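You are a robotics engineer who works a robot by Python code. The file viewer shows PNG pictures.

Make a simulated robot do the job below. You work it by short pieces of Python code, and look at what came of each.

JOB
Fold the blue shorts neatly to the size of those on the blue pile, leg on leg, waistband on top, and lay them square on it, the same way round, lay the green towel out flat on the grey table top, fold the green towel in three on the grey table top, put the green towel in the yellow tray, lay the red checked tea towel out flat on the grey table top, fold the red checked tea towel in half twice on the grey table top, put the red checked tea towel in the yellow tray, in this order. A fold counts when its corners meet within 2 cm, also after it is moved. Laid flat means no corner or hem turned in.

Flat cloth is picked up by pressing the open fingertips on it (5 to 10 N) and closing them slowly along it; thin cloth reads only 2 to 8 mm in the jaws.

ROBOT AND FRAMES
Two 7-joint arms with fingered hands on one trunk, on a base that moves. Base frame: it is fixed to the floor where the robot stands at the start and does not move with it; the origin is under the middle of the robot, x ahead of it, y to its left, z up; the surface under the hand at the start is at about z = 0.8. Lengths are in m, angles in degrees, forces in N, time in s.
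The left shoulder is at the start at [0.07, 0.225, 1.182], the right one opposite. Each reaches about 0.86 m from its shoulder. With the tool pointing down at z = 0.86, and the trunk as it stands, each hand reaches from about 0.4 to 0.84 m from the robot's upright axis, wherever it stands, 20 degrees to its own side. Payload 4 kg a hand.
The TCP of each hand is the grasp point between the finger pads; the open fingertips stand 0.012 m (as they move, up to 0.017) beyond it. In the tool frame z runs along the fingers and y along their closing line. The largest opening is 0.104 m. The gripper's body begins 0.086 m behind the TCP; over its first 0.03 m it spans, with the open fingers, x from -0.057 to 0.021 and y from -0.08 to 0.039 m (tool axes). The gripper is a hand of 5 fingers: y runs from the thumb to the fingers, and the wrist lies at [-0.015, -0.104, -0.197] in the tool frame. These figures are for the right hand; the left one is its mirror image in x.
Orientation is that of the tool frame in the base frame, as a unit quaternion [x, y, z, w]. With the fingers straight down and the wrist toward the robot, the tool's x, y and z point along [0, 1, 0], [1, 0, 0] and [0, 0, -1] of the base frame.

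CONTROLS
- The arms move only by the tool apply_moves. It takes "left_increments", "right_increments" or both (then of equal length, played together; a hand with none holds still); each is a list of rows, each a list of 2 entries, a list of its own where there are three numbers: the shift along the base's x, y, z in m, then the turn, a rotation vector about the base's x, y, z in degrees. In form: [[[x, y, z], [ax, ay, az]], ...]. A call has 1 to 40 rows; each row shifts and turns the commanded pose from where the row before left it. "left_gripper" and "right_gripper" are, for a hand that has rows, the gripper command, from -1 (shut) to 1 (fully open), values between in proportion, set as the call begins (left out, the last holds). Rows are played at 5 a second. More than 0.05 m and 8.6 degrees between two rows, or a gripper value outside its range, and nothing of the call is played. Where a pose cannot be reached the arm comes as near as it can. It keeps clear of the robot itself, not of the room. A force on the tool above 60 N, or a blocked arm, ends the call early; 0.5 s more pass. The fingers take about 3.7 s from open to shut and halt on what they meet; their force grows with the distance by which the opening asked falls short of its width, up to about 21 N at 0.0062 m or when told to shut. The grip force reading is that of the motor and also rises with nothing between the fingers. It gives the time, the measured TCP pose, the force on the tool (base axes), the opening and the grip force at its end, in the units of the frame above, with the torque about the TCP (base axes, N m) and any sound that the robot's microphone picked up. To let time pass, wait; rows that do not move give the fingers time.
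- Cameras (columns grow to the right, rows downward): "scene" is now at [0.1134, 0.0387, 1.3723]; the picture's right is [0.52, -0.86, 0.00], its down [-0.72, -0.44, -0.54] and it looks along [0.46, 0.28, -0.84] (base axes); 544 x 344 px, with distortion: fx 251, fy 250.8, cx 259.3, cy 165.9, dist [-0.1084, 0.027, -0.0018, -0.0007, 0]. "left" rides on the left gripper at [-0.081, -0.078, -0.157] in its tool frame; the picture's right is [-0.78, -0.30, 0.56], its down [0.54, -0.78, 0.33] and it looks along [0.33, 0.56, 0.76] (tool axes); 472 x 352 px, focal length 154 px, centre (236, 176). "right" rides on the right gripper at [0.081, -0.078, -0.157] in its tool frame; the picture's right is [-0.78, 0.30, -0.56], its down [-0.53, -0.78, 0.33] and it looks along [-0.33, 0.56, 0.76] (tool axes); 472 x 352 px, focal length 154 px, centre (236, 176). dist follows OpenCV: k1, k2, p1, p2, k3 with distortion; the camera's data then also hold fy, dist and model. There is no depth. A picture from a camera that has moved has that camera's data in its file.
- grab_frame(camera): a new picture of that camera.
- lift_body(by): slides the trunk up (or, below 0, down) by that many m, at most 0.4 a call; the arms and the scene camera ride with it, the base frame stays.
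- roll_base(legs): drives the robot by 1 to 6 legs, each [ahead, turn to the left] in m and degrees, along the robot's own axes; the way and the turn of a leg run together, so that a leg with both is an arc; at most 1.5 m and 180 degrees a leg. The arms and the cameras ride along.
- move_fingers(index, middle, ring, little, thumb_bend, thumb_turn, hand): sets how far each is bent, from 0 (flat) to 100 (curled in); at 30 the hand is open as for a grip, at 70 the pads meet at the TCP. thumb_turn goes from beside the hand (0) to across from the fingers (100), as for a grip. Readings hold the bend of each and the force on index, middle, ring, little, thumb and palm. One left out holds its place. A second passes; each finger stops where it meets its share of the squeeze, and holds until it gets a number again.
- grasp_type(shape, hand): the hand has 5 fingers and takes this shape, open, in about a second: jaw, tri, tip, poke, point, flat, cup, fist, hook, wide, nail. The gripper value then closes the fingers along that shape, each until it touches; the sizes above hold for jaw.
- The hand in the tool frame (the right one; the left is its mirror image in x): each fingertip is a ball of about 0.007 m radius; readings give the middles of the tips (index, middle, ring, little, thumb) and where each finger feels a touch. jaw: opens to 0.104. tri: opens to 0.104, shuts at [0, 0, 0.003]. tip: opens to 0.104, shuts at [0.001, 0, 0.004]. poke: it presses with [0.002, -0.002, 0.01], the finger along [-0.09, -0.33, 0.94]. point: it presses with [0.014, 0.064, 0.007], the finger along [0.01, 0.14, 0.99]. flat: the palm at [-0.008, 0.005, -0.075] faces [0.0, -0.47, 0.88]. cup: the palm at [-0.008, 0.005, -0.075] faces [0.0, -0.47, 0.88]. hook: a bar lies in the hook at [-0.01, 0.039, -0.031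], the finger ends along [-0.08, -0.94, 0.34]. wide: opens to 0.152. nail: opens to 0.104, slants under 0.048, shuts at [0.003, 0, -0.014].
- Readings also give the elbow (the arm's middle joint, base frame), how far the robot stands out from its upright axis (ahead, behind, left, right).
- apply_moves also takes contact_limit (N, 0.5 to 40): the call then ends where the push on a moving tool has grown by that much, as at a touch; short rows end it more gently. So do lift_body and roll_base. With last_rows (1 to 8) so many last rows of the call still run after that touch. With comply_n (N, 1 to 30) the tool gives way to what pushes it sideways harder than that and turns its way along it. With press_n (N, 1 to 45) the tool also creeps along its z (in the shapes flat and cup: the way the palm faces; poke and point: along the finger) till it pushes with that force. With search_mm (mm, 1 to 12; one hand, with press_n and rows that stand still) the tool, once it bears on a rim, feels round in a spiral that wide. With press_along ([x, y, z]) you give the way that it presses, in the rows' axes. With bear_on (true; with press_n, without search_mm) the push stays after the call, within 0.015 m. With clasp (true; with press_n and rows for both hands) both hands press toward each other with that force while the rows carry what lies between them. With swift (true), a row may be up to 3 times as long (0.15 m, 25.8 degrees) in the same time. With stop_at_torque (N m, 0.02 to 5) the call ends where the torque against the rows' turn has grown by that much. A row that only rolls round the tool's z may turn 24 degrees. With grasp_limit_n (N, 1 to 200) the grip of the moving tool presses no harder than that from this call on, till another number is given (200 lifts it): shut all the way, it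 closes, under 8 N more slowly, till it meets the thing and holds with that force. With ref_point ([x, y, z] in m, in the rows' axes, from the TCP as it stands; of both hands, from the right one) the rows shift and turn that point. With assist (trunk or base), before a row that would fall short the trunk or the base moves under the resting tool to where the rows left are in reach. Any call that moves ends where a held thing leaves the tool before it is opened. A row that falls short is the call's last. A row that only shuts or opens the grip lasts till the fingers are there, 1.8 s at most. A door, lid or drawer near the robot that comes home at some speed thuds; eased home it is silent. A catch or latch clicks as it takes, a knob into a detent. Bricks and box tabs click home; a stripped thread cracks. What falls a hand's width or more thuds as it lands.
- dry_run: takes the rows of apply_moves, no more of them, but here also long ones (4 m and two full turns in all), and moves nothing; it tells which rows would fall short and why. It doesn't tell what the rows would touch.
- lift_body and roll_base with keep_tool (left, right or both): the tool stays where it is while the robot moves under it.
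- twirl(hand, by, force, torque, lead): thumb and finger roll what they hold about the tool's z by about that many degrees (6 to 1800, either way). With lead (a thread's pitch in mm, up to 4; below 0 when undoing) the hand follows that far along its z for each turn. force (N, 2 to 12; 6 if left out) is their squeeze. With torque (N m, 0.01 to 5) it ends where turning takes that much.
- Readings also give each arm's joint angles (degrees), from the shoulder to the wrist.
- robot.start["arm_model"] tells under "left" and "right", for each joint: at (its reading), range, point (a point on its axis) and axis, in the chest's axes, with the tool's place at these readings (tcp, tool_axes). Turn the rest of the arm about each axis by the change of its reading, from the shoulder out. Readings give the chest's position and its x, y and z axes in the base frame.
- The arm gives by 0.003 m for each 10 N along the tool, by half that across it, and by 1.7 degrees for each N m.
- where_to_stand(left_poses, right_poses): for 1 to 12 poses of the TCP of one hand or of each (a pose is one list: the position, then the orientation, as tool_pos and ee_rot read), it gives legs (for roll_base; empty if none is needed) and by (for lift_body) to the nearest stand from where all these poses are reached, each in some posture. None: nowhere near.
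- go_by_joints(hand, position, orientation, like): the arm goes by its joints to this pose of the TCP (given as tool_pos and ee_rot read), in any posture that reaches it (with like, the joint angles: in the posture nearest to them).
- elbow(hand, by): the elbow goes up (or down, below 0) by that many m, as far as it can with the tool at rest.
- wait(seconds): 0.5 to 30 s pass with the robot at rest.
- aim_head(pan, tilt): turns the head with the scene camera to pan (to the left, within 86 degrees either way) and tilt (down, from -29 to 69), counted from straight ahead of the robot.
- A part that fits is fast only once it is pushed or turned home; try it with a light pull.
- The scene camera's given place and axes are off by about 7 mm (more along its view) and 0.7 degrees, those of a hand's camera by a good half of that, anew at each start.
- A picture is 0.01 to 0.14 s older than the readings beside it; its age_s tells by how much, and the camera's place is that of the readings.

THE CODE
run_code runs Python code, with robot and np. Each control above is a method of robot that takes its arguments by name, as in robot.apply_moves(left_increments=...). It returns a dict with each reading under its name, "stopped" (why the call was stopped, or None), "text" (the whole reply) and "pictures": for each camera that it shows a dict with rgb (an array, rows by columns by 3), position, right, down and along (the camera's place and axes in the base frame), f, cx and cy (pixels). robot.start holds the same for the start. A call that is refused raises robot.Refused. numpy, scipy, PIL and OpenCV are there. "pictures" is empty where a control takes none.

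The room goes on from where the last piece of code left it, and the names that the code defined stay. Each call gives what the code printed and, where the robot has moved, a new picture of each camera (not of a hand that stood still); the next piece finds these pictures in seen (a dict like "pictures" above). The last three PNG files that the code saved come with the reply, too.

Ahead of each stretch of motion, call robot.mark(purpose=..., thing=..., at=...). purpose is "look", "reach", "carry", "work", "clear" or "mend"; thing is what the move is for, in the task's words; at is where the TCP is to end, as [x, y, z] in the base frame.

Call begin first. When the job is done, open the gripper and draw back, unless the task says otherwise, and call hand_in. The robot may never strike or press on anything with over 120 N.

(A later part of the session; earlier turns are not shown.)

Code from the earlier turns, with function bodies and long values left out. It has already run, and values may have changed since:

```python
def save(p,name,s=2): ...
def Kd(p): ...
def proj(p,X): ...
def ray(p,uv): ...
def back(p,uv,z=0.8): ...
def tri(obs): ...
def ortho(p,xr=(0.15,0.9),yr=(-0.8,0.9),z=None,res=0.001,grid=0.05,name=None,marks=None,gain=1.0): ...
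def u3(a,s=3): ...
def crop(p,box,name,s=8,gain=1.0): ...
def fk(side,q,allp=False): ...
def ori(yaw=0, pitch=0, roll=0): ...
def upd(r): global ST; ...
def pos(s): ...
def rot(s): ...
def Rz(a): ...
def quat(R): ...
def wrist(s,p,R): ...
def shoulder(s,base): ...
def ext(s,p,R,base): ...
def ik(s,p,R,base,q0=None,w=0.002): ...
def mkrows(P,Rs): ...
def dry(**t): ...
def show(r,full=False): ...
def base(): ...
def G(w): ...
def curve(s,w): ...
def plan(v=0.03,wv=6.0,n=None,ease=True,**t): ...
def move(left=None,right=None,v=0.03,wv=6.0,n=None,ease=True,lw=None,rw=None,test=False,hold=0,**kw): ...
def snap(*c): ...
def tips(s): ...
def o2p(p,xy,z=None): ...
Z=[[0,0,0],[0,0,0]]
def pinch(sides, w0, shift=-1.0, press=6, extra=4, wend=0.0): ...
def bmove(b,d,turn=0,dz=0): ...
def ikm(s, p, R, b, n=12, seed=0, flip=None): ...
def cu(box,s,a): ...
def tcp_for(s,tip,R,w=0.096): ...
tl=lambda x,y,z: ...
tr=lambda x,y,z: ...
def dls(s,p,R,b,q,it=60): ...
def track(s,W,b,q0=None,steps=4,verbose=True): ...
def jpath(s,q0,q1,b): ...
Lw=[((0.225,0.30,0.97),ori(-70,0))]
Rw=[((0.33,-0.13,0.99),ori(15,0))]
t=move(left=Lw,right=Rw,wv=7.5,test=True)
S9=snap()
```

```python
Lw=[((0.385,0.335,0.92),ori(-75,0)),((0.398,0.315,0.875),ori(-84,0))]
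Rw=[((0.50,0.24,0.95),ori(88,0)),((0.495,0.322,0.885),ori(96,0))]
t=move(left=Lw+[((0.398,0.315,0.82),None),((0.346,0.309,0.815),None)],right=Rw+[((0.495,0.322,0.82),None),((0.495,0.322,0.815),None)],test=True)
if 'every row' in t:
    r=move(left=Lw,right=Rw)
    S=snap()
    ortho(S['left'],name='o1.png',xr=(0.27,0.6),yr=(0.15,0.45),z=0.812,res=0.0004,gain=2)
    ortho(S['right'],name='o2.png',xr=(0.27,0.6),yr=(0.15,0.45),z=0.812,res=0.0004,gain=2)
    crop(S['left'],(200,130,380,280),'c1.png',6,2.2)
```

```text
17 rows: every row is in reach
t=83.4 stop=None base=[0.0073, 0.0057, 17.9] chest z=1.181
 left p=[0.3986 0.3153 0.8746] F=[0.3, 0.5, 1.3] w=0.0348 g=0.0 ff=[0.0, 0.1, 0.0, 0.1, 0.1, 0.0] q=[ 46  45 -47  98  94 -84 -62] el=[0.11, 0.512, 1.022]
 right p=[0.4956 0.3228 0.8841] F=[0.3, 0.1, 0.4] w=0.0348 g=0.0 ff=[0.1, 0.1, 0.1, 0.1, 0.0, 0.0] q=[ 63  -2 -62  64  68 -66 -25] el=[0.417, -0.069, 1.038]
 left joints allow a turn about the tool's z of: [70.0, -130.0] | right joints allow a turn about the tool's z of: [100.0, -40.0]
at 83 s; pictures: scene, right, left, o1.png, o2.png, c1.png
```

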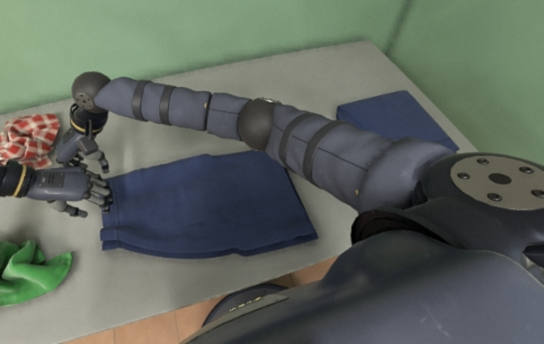

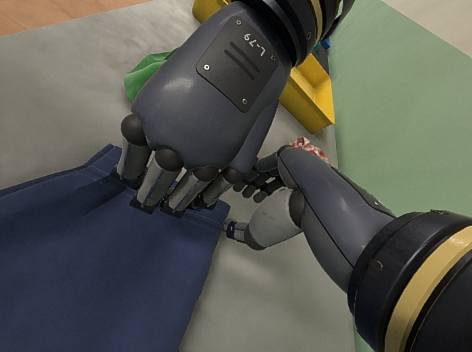

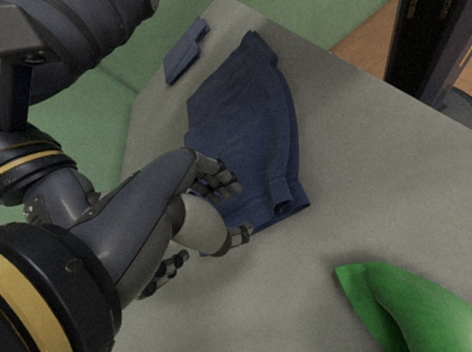

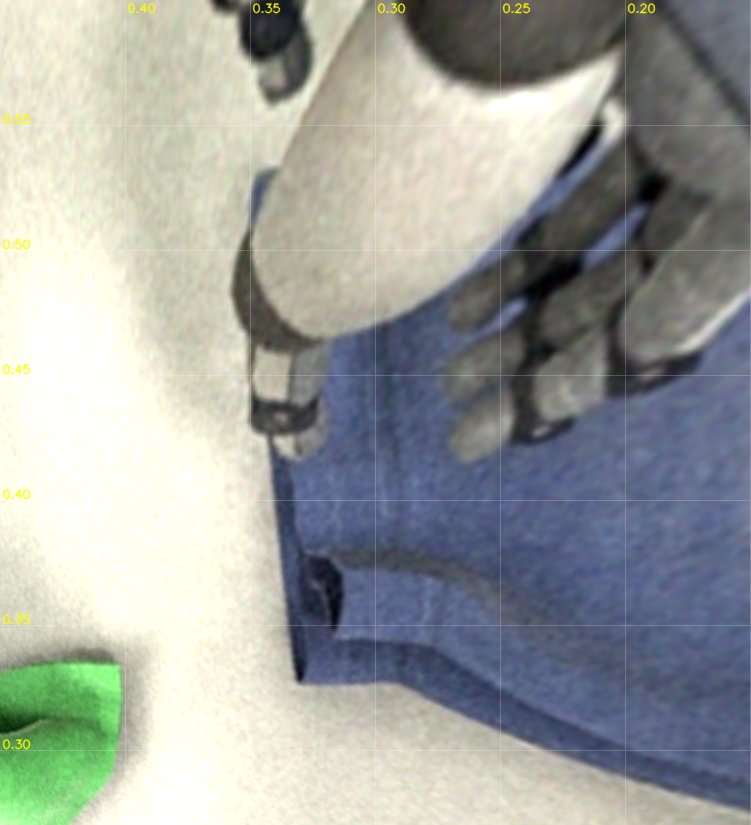

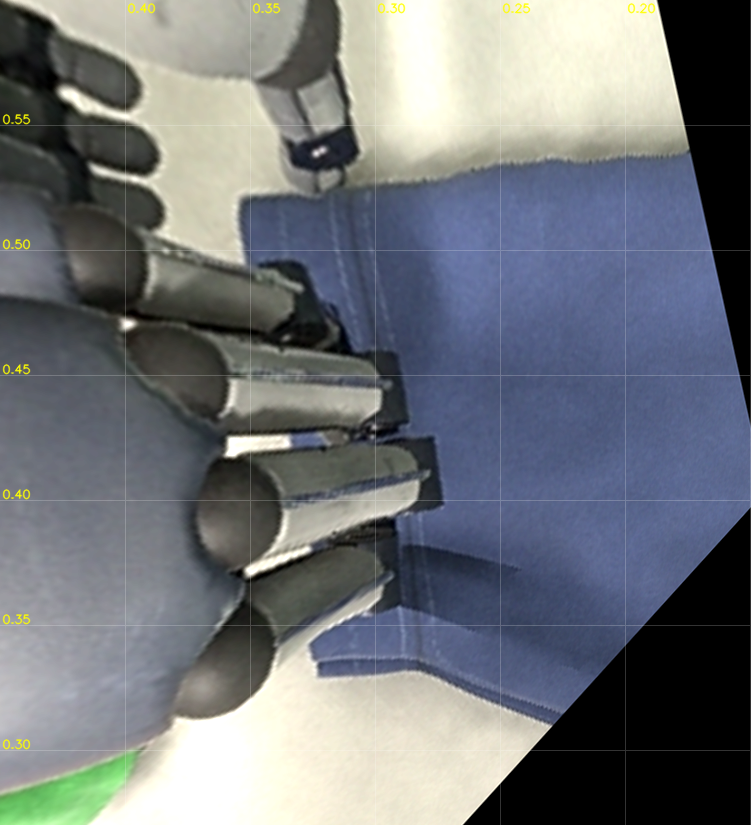

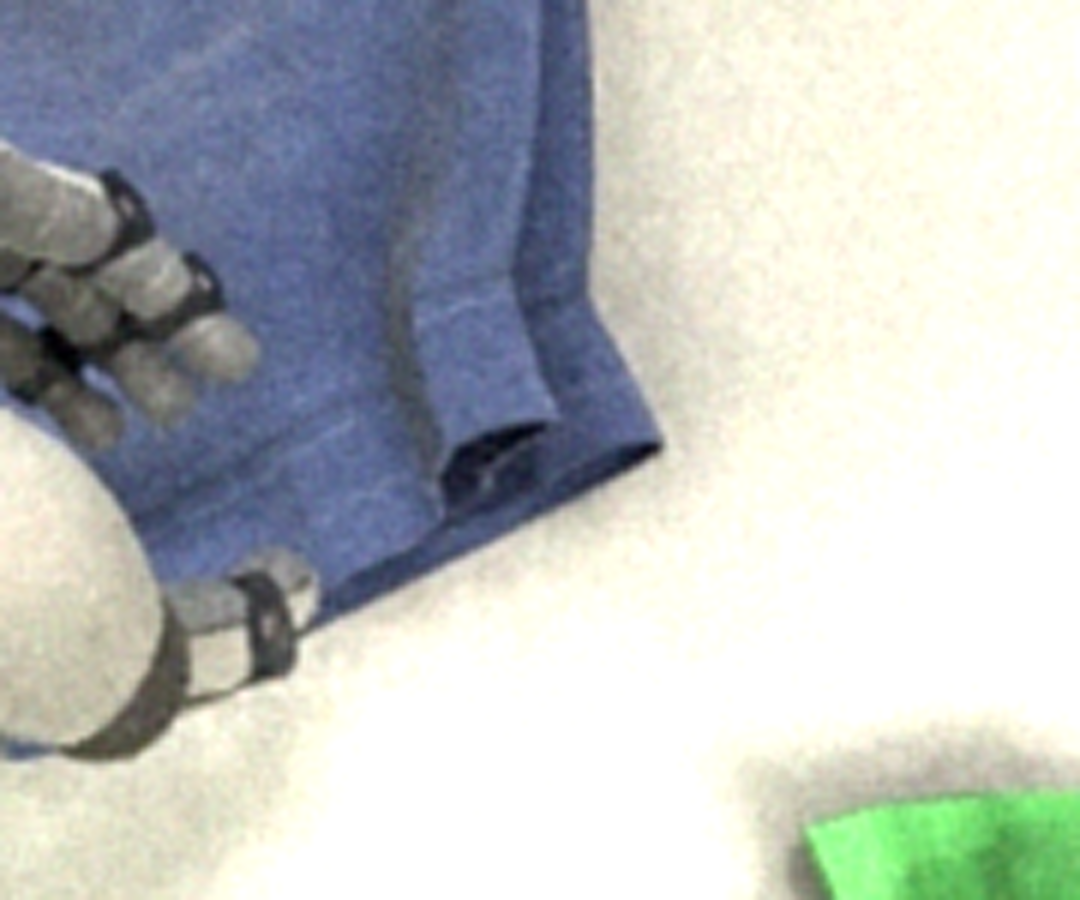

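```python
Lw=[((0.396,0.317,0.832),ori(-84,0)),((0.375,0.315,0.824),None),((0.347,0.312,0.821),None)]
Rw=[((0.495,0.327,0.855),ori(96,-2)),((0.494,0.329,0.835),None),((0.494,0.329,0.822),None)]
r=move(left=Lw,right=Rw,v=0.012)
r=show(robot.apply_moves(left_increments=[Z]*6,right_increments=[Z]*6,press_n=6))
print(tips('left'),tips('right'))
S=snap()
crop(S['left'],(170,130,330,280),'c1.png',6,2)
crop(S['right'],(60,110,310,280),'c2.png',5,2)
```

```text
t=85.7 stop=None base=[0.0073, 0.0057, 17.9] chest z=1.181
 left p=[0.3471 0.3114 0.8214] F=[0.2, 0.4, 1.1] w=0.0348 g=0.0 ff=[0.1, 0.1, 0.1, 0.0, 0.1, 0.0] q=[ 35  51 -48 105  92 -76 -65] el=[0.059, 0.521, 1.011]
 right p=[0.494  0.3288 0.8226] F=[0.8, 1.9, 0.7] w=0.0348 g=0.2 ff=[0.1, 0.1, 0.1, 0.1, 0.0, 0.0] q=[ 68  -2 -82  56  81 -52 -26] el=[0.4239, -0.06, 1.06]
 left joints allow a turn about the tool's z of: [150.0, -140.0] | right joints allow a turn about the tool's z of: [100.0, -30.0]
t=87.4 stop=None base=[0.0073, 0.0057, 17.9] chest z=1.181
 left p=[0.3469 0.3118 0.8169] F=[1.0, 0.4, 4.7] w=0.0354 g=0.1 ff=[0.0, 0.0, 0.1, 0.0, 0.0, 0.0] q=[ 35  51 -48 105  92 -76 -65] el=[0.058, 0.52, 1.009]
 right p=[0.4939 0.3285 0.8148] F=[0.5, 1.7, 4.5] w=0.0325 g=0.1 ff=[0.0, 0.0, 0.1, 0.0, 0.0, 0.0] q=[ 67  -3 -82  55  81 -52 -27] el=[0.421, -0.059, 1.056]
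 left joints allow a turn about the tool's z of: [150.0, -170.0] | right joints allow a turn about the tool's z of: [90.0, -30.0]
[[0.3438 0.2873 0.8134]
 [0.3602 0.289  0.8132]
 [0.3765 0.2895 0.817 ]
 [0.3921 0.2893 0.8288]
 [0.3443 0.3369 0.8145]] [[0.4859 0.3517 0.8094]
 [0.5026 0.3528 0.8104]
 [0.5181 0.3558 0.8132]
 [0.5339 0.3601 0.826 ]
 [0.4962 0.3031 0.8127]]
at 87 s; pictures: scene, right, left, c1.png, c2.png
```

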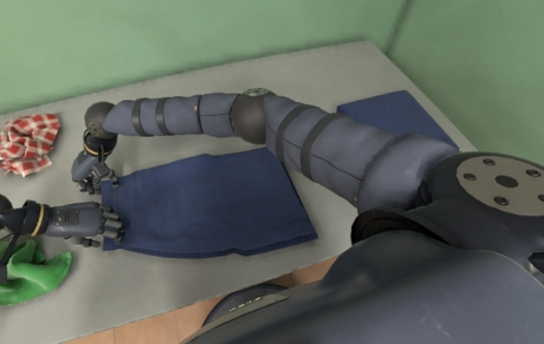

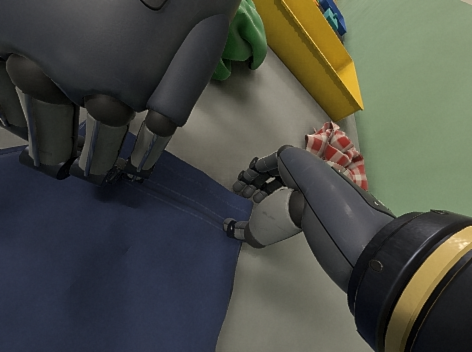

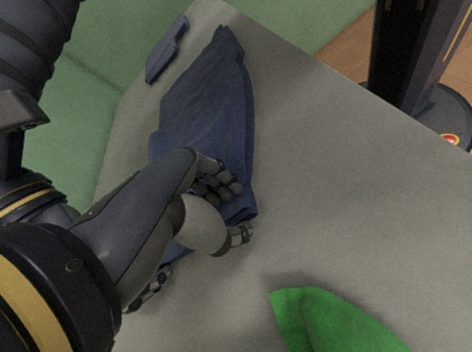

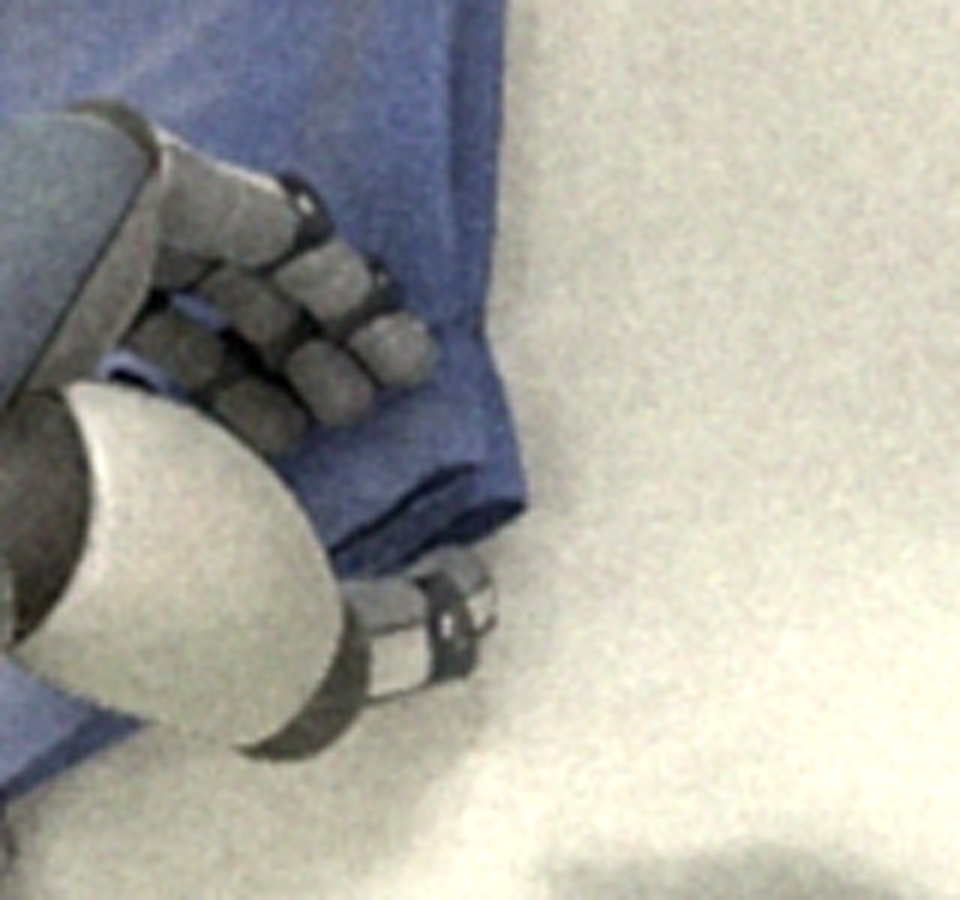

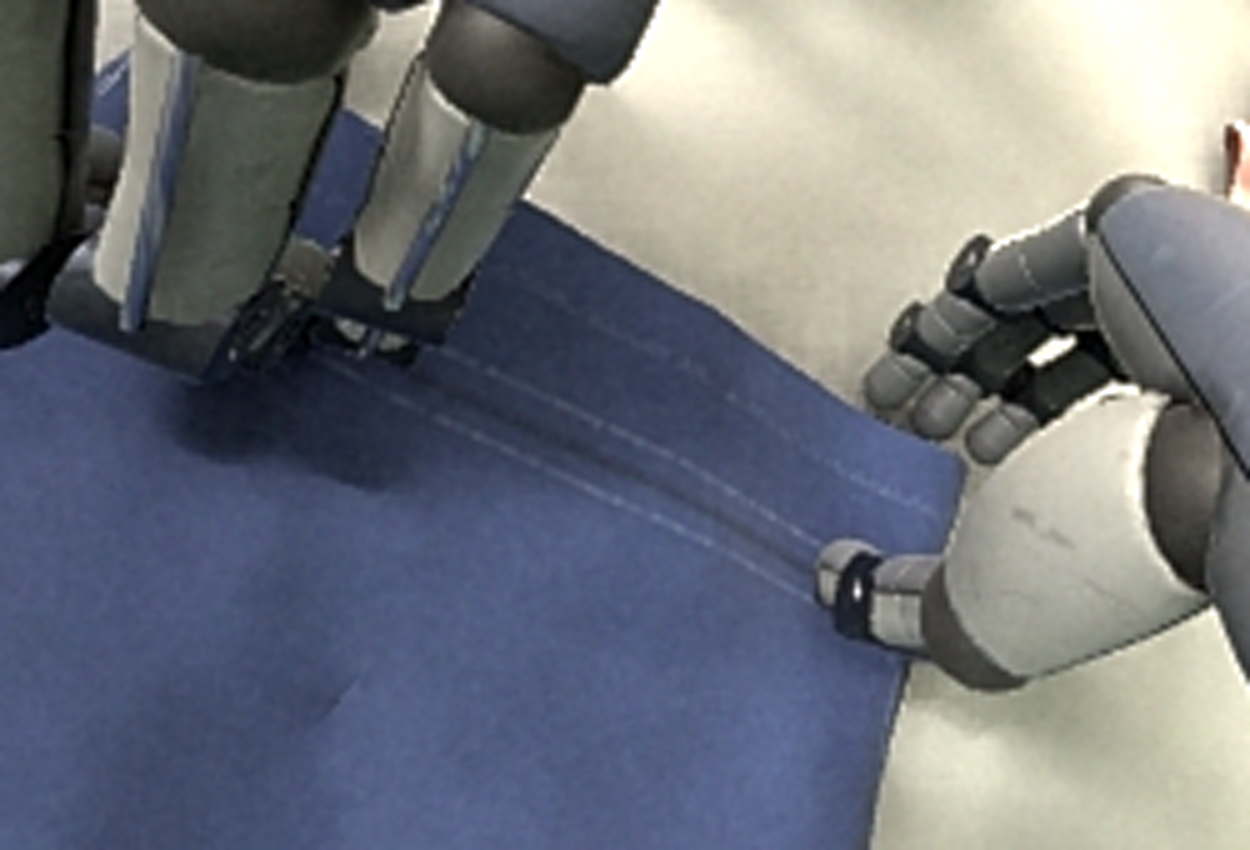

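```python
robot.mark(purpose='work',thing='blue shorts',at=[0.35,0.275,0.87])
Rn=ori(-84,8); f0=pos('left')+rot('left')@np.array([0,0.0245,0.004]); pn=f0-Rn@np.array([0,0.0245,0.004])
rw=mkrows([pos('left'),pn],[rot('left'),Rn])[0]
h=[(np.array(rw[0])/2).tolist(),(np.array(rw[1])/2).tolist()]
r=show(robot.apply_moves(left_increments=[h,h,Z],right_increments=[Z]*3,press_n=6))
print(tips('left'))
r=pinch(['left','right'],0.034,shift={'left':1,'right':-1})
S=snap()
crop(S['left'],(170,130,330,280),'c1.png',6,2)
crop(S['right'],(100,110,310,280),'c2.png',5,2)
```

```text
t=88.5 stop=None base=[0.0073, 0.0057, 17.9] chest z=1.181
 left p=[0.3464 0.3125 0.815 ] F=[1.4, 2.0, 6.0] w=0.0343 g=0.2 ff=[0.1, 0.0, 0.0, 0.1, 3.5, 0.1] q=[ 32  52 -45 101 100 -74 -73] el=[0.047, 0.519, 1.005]
 right p=[0.4938 0.3283 0.8144] F=[1.0, 1.9, 5.3] w=0.0330 g=0.0 ff=[0.1, 0.0, 0.0, 0.1, 0.1, 0.0] q=[ 67  -3 -82  55  81 -52 -27] el=[0.421, -0.059, 1.056]
 left joints allow a turn about the tool's z of: [140.0, -150.0] | right joints allow a turn about the tool's z of: [90.0, -30.0]
[[0.3434 0.2878 0.8146]
 [0.3598 0.2895 0.8144]
 [0.3761 0.2905 0.8184]
 [0.3915 0.2919 0.8303]
 [0.3438 0.337  0.8094]]
t=91.0 stop=None base=[0.0073, 0.0057, 17.9] chest z=1.181
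 left p=[0.3488 0.2978 0.8181] F=[3.3, -1.5, 8.1] w=0.0000 g=21.1 ff=[0.0, 0.0, 0.0, 0.0, 0.1, 0.0] q=[ 32  51 -45 102  98 -74 -71] el=[0.052, 0.516, 1.001]
 right p=[0.4939 0.315  0.8147] F=[-1.2, 1.6, 5.0] w=0.0000 g=21.3 ff=[0.0, 0.1, 0.0, 0.1, 0.0, 0.1] q=[ 67   0 -82  59  80 -52 -26] el=[0.427, -0.074, 1.053]
 left joints allow a turn about the tool's z of: [140.0, -160.0] | right joints allow a turn about the tool's z of: [100.0, -30.0]
at 91 s; pictures: scene, right, left, c1.png, c2.png
```

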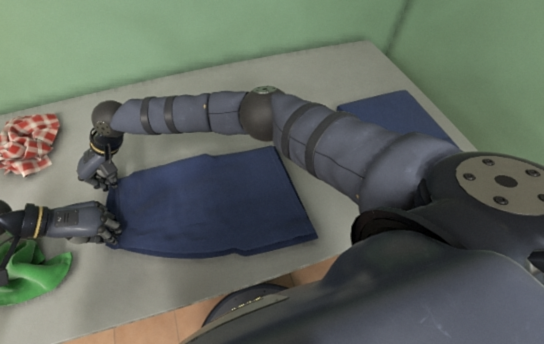

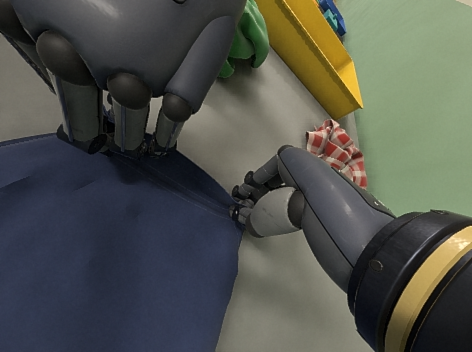

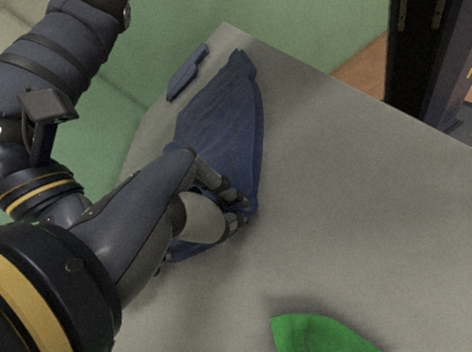

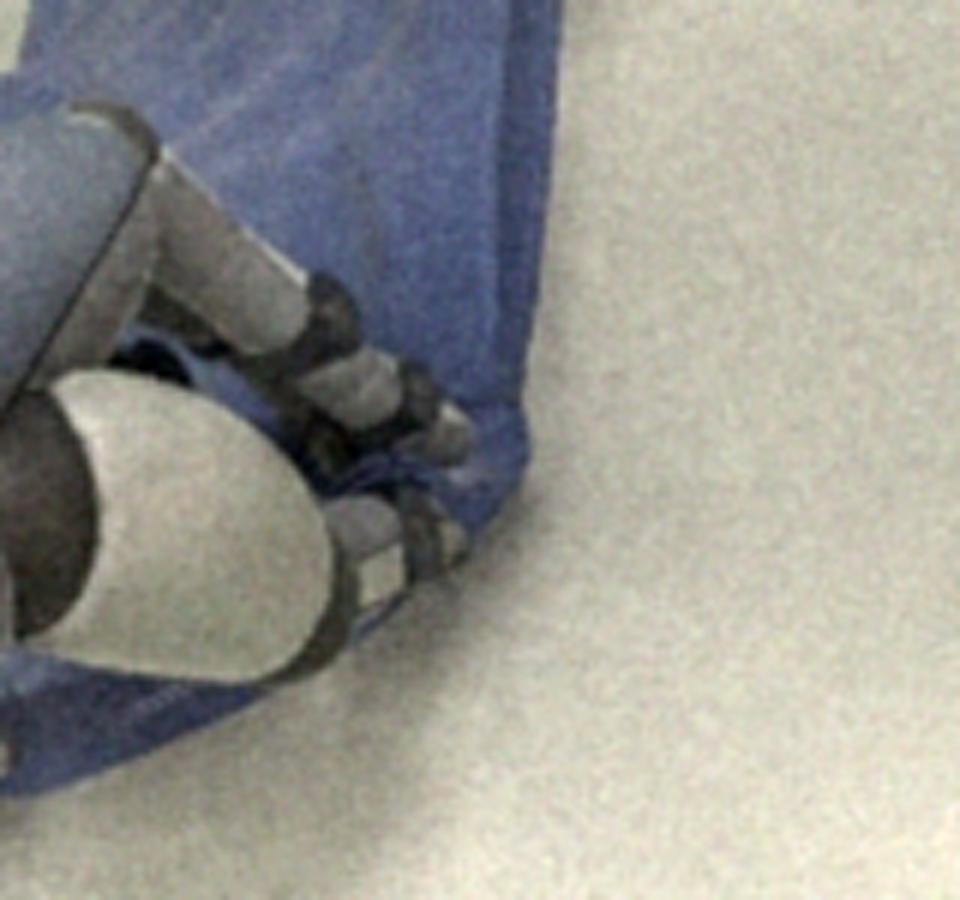

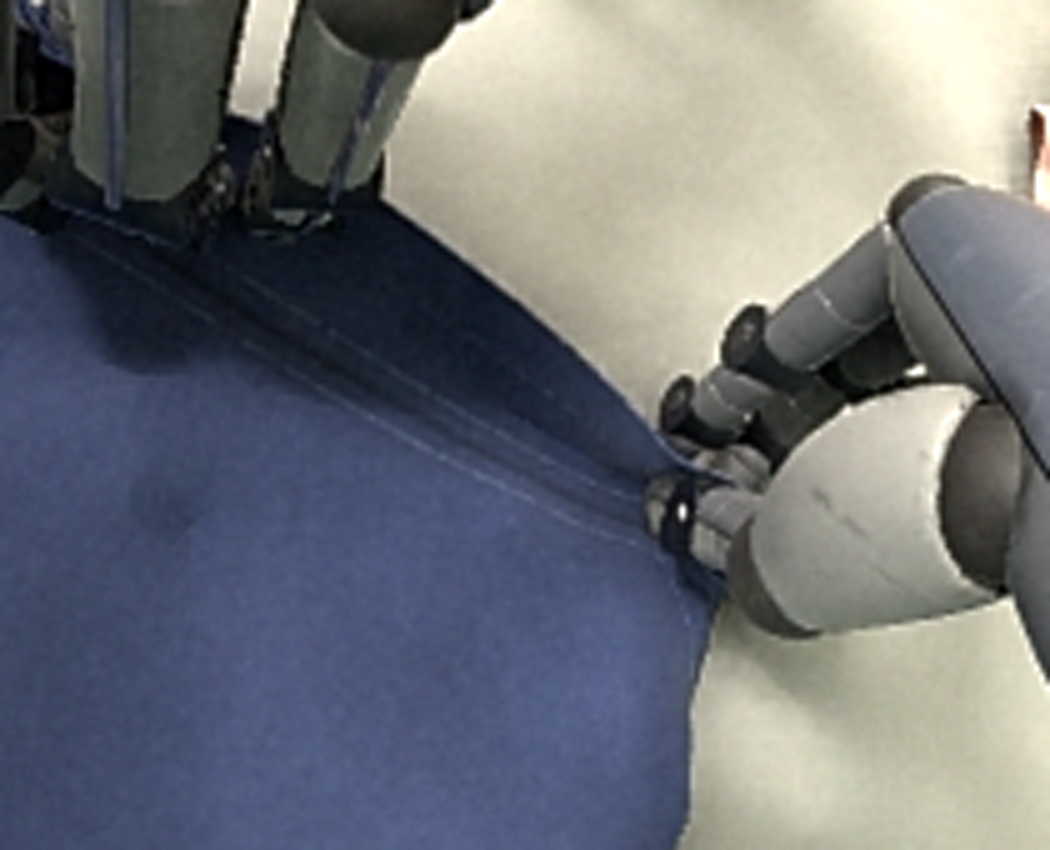

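```python
def uv(u,v,z): return (0.995*u-0.102*v,0.102*u+0.995*v,z)
def touv(p): p=np.asarray(p); return np.array([0.995*p[...,0]+0.102*p[...,1],-0.102*p[...,0]+0.995*p[...,1]]).T
uL,uR=0.3774,0.5236
Lw=[(uv(uL,0.25,0.845),ori(-84,10)),(uv(uL,0.21,0.90),ori(-84,12))]
Rw=[(uv(uR,0.252,0.842),ori(96,-4)),(uv(uR,0.212,0.90),ori(96,-6))]
r=move(left=Lw,right=Rw,v=0.015)
S=snap()
crop(S['left'],(130,60,380,300),'c1.png',4,2)
crop(S['right'],(0,110,310,350),'c2.png',4,2)
crop(S['scene'],(40,100,340,280),'c3.png',5,1.6)
```

```text
t=93.2 stop=None base=[0.0073, 0.0057, 17.9] chest z=1.182
 left p=[0.3538 0.2481 0.8966] F=[1.3, 1.9, -0.3] w=0.0000 g=21.4 ff=[0.1, 0.0, 0.1, 0.0, 0.1, 0.0] q=[ 37  48 -43 111 101 -75 -58] el=[0.075, 0.515, 1.009]
 right p=[0.5007 0.2637 0.8968] F=[0.2, 0.6, -1.3] w=0.0000 g=20.9 ff=[0.0, 0.0, 0.0, 0.0, 0.0, 0.0] q=[ 75   9 -81  74  82 -62 -17] el=[0.456, -0.12, 1.098]
 left joints allow a turn about the tool's z of: [150.0, -130.0] | right joints allow a turn about the tool's z of: [120.0, -50.0]
at 95 s; pictures: scene, right, left, c1.png, c2.png, c3.png
```

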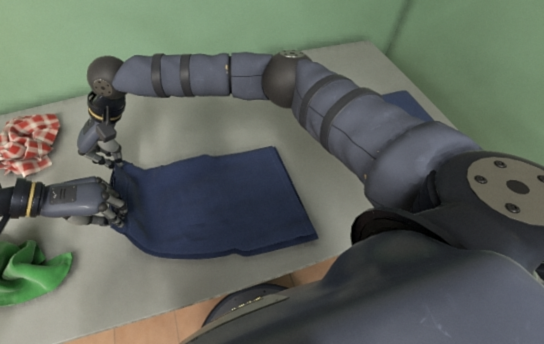

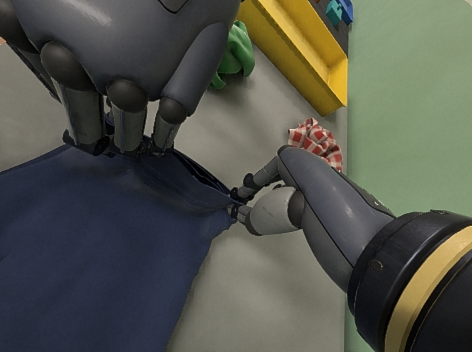

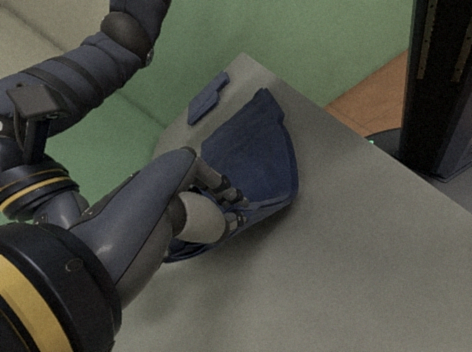

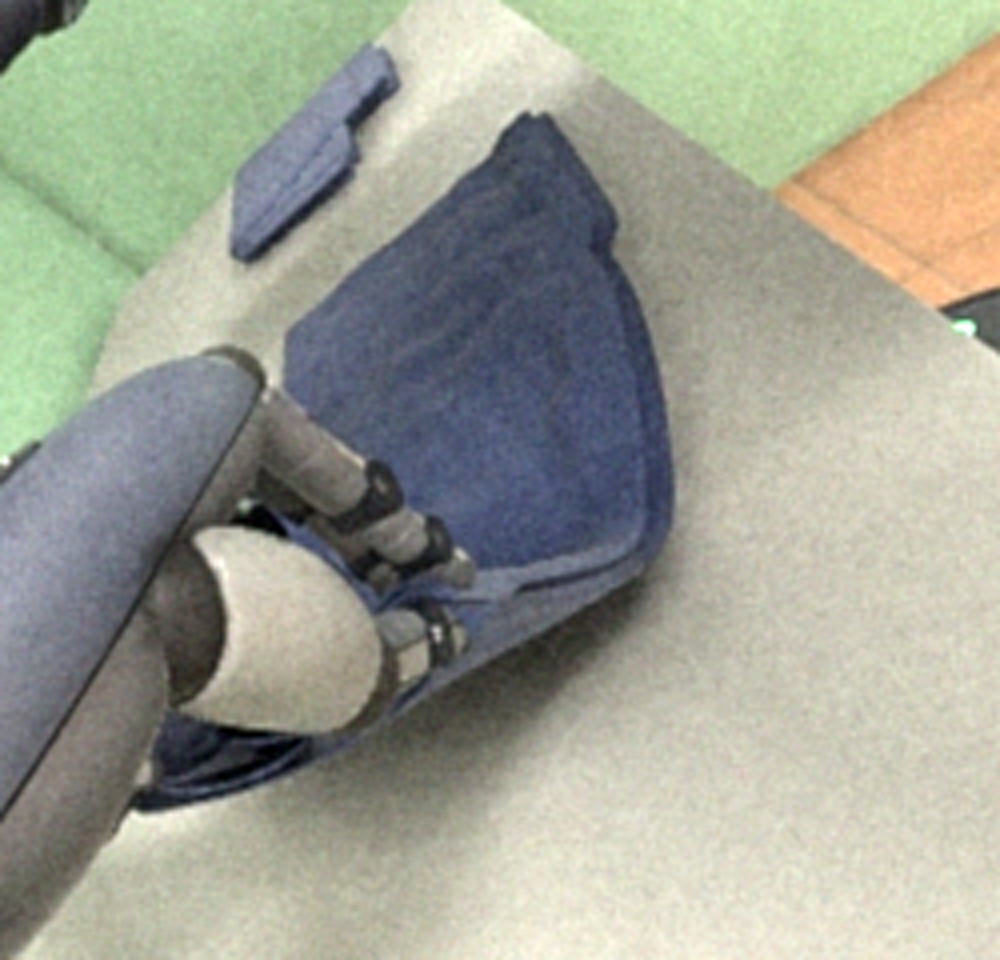

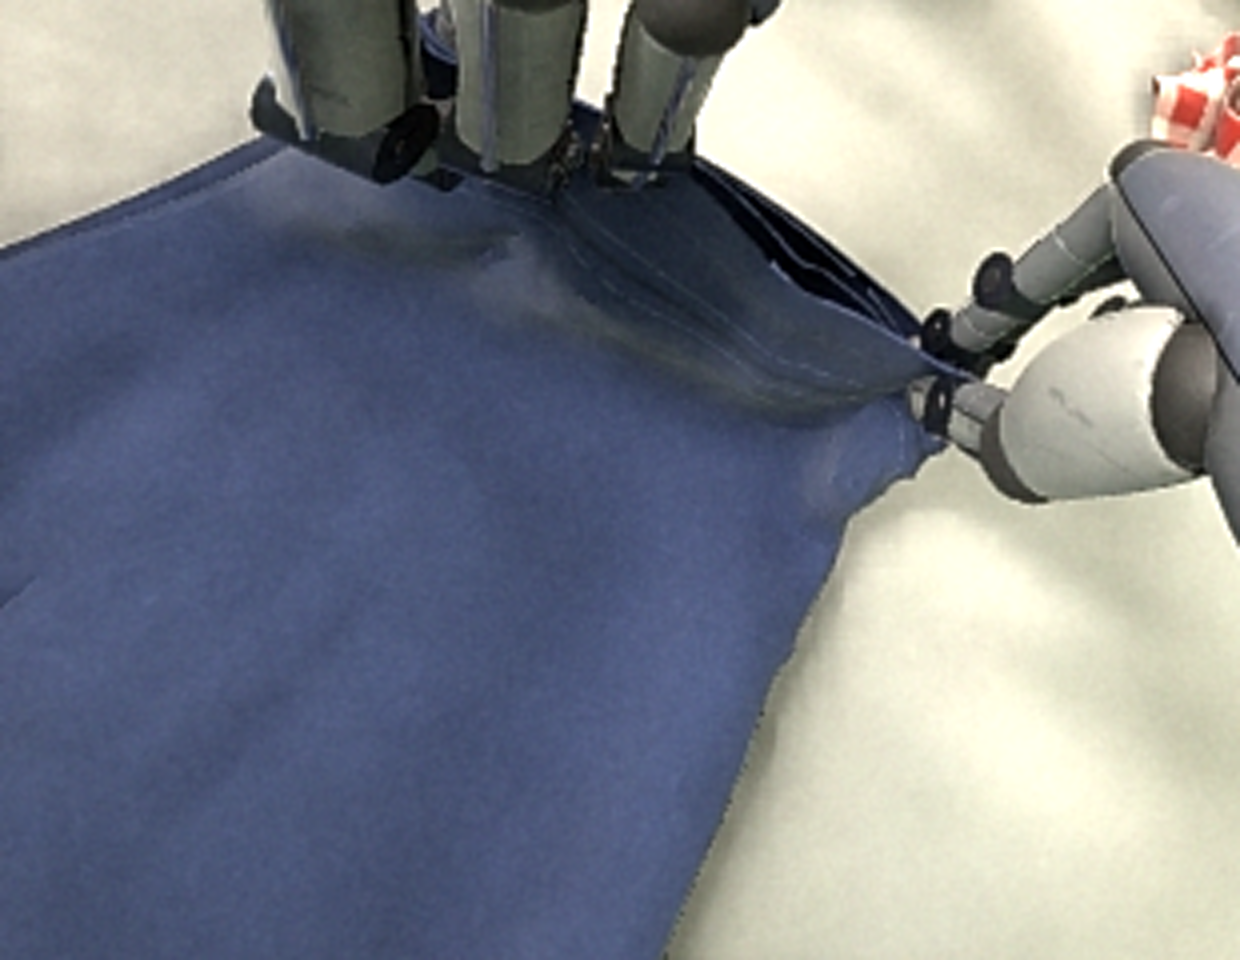

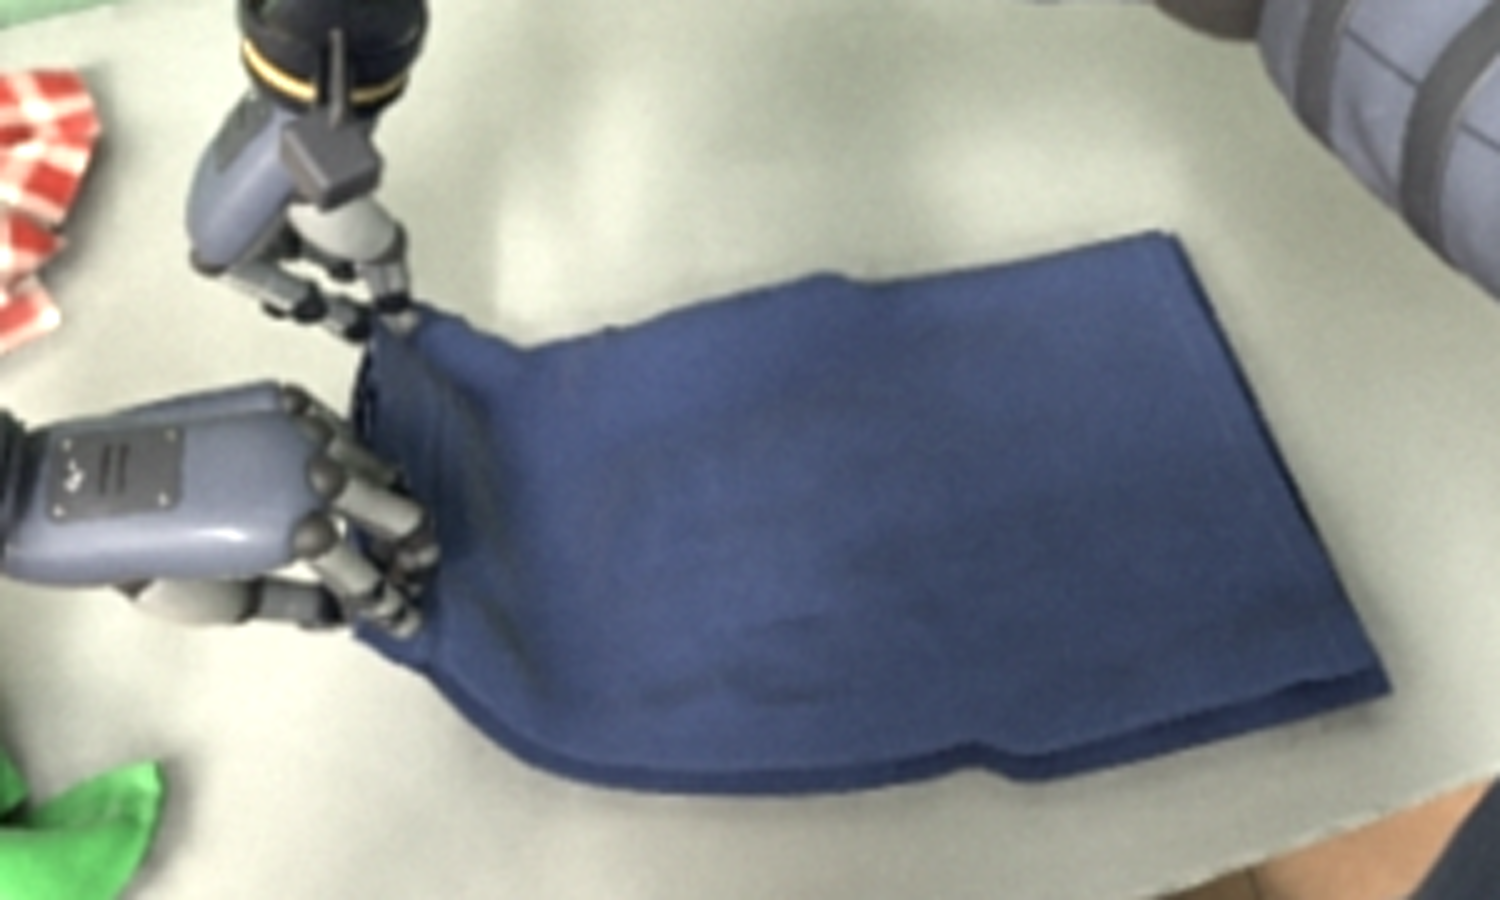

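```python
Lw=[(uv(uL,0.13,0.965),ori(-84,2)),(uv(uL,0.04,1.005),ori(-84,-10))]
Rw=[(uv(uR,0.132,0.965),ori(96,3)),(uv(uR,0.042,1.005),ori(96,14))]
t=move(left=Lw,right=Rw,v=0.022,test=True)
if 'every row' in t:
    r=move(left=Lw,right=Rw,v=0.022)
    r=show(robot.roll_base(legs=[[0,-24]],keep_tool='both'))
    Lw=[(uv(uL,-0.07,0.965),ori(-84,-22)),(uv(uL,-0.16,0.895),ori(-84,-32))]
    Rw=[(uv(uR,-0.068,0.965),ori(96,28)),(uv(uR,-0.158,0.895),ori(96,38))]
    t=move(left=Lw+[(uv(uL,-0.22,0.84),ori(-84,-38))],right=Rw+[(uv(uR,-0.22,0.84),ori(96,42))],v=0.022,test=True)
```

```text
12 rows: every row is in reach
t=101.1 stop=None base=[0.0073, 0.0057, 17.9] chest z=1.181
 left p=[0.3709 0.0777 1.0045] F=[2.1, 2.0, 1.0] w=0.0000 g=20.9 ff=[0.1, 0.1, 0.1, 0.1, 0.0, 0.0] q=[ 68  15 -61 113  84 -92 -11] el=[0.273, 0.401, 1.071]
 right p=[0.5167 0.095  1.005 ] F=[0.4, 0.9, -2.2] w=0.0000 g=20.5 ff=[0.0, 0.0, 0.1, 0.1, 0.0, 0.0] q=[ 68  46 -63 104 100 -58 -29] el=[0.43, -0.329, 1.101]
 left joints allow a turn about the tool's z of: [160.0, -170.0] | right joints allow a turn about the tool's z of: [110.0, -150.0]
t=105.7 stop=None base=[0.0054, 0.0067, -5.6] chest z=1.180
 left p=[0.3708 0.0812 1.0054] F=[2.4, -0.4, 0.0] w=0.0000 g=20.9 ff=[0.0, 0.0, 0.1, 0.0, 0.1, 0.0] q=[ 60  45 -48 133  87 -91   2] el=[0.34, 0.422, 1.071]
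 right p=[0.5165 0.0993 1.005 ] F=[0.7, -0.2, -0.5] w=0.0000 g=21.2 ff=[0.0, 0.0, 0.1, 0.1, 0.1, 0.0] q=[ 75   9 -69  78 103 -65 -42] el=[0.369, -0.291, 1.102]
17 rows: every row is in reach
at 106 s; pictures: scene, right, left
```

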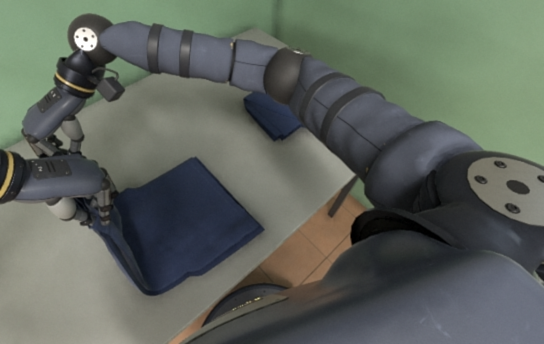

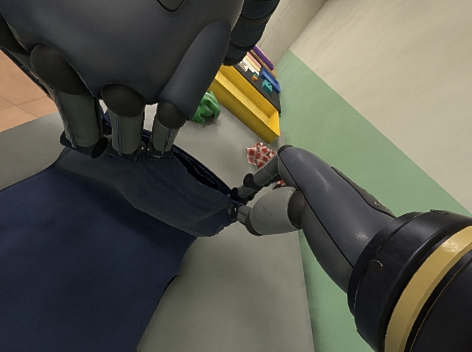

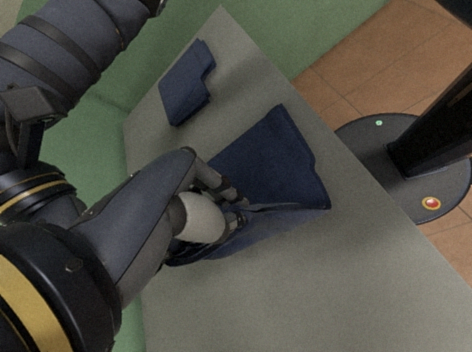

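```python
Lw=Lw+[(uv(uL,-0.198,0.86),ori(-84,-38))]; Rw=Rw+[(uv(uR,-0.196,0.86),ori(96,42))]
r=move(left=Lw,right=Rw,v=0.022)
S=snap()
ortho(S['scene'],name='o3.png',xr=(0.2,0.65),yr=(-0.35,0.25),z=0.82,res=0.0005,gain=1.6)
crop(S['left'],(130,60,430,330),'c1.png',4,2)
crop(S['right'],(0,110,310,350),'c2.png',4,2)
```

```text
t=109.5 stop=None base=[0.0054, 0.0067, -5.6] chest z=1.180
 left p=[ 0.3956 -0.1593  0.8604] F=[1.0, 1.0, 0.7] w=0.0000 g=21.0 ff=[0.0, 0.0, 0.0, 0.1, 0.0, 0.0] q=[ 74 -11 -90  74  74 -90   7] el=[0.398, 0.113, 1.094]
 right p=[ 0.5409 -0.1418  0.8597] F=[0.1, -1.4, -0.4] w=0.0000 g=21.1 ff=[0.0, 0.1, 0.0, 0.2, 0.0, 0.0] q=[ 48  27 -48  53 129 -86 -97] el=[0.274, -0.383, 0.99]
 left joints allow a turn about the tool's z of: [40.0, -60.0] | right joints allow a turn about the tool's z of: [70.0, -70.0]
at 110 s; pictures: scene, right, left, o3.png, c1.png, c2.png
```

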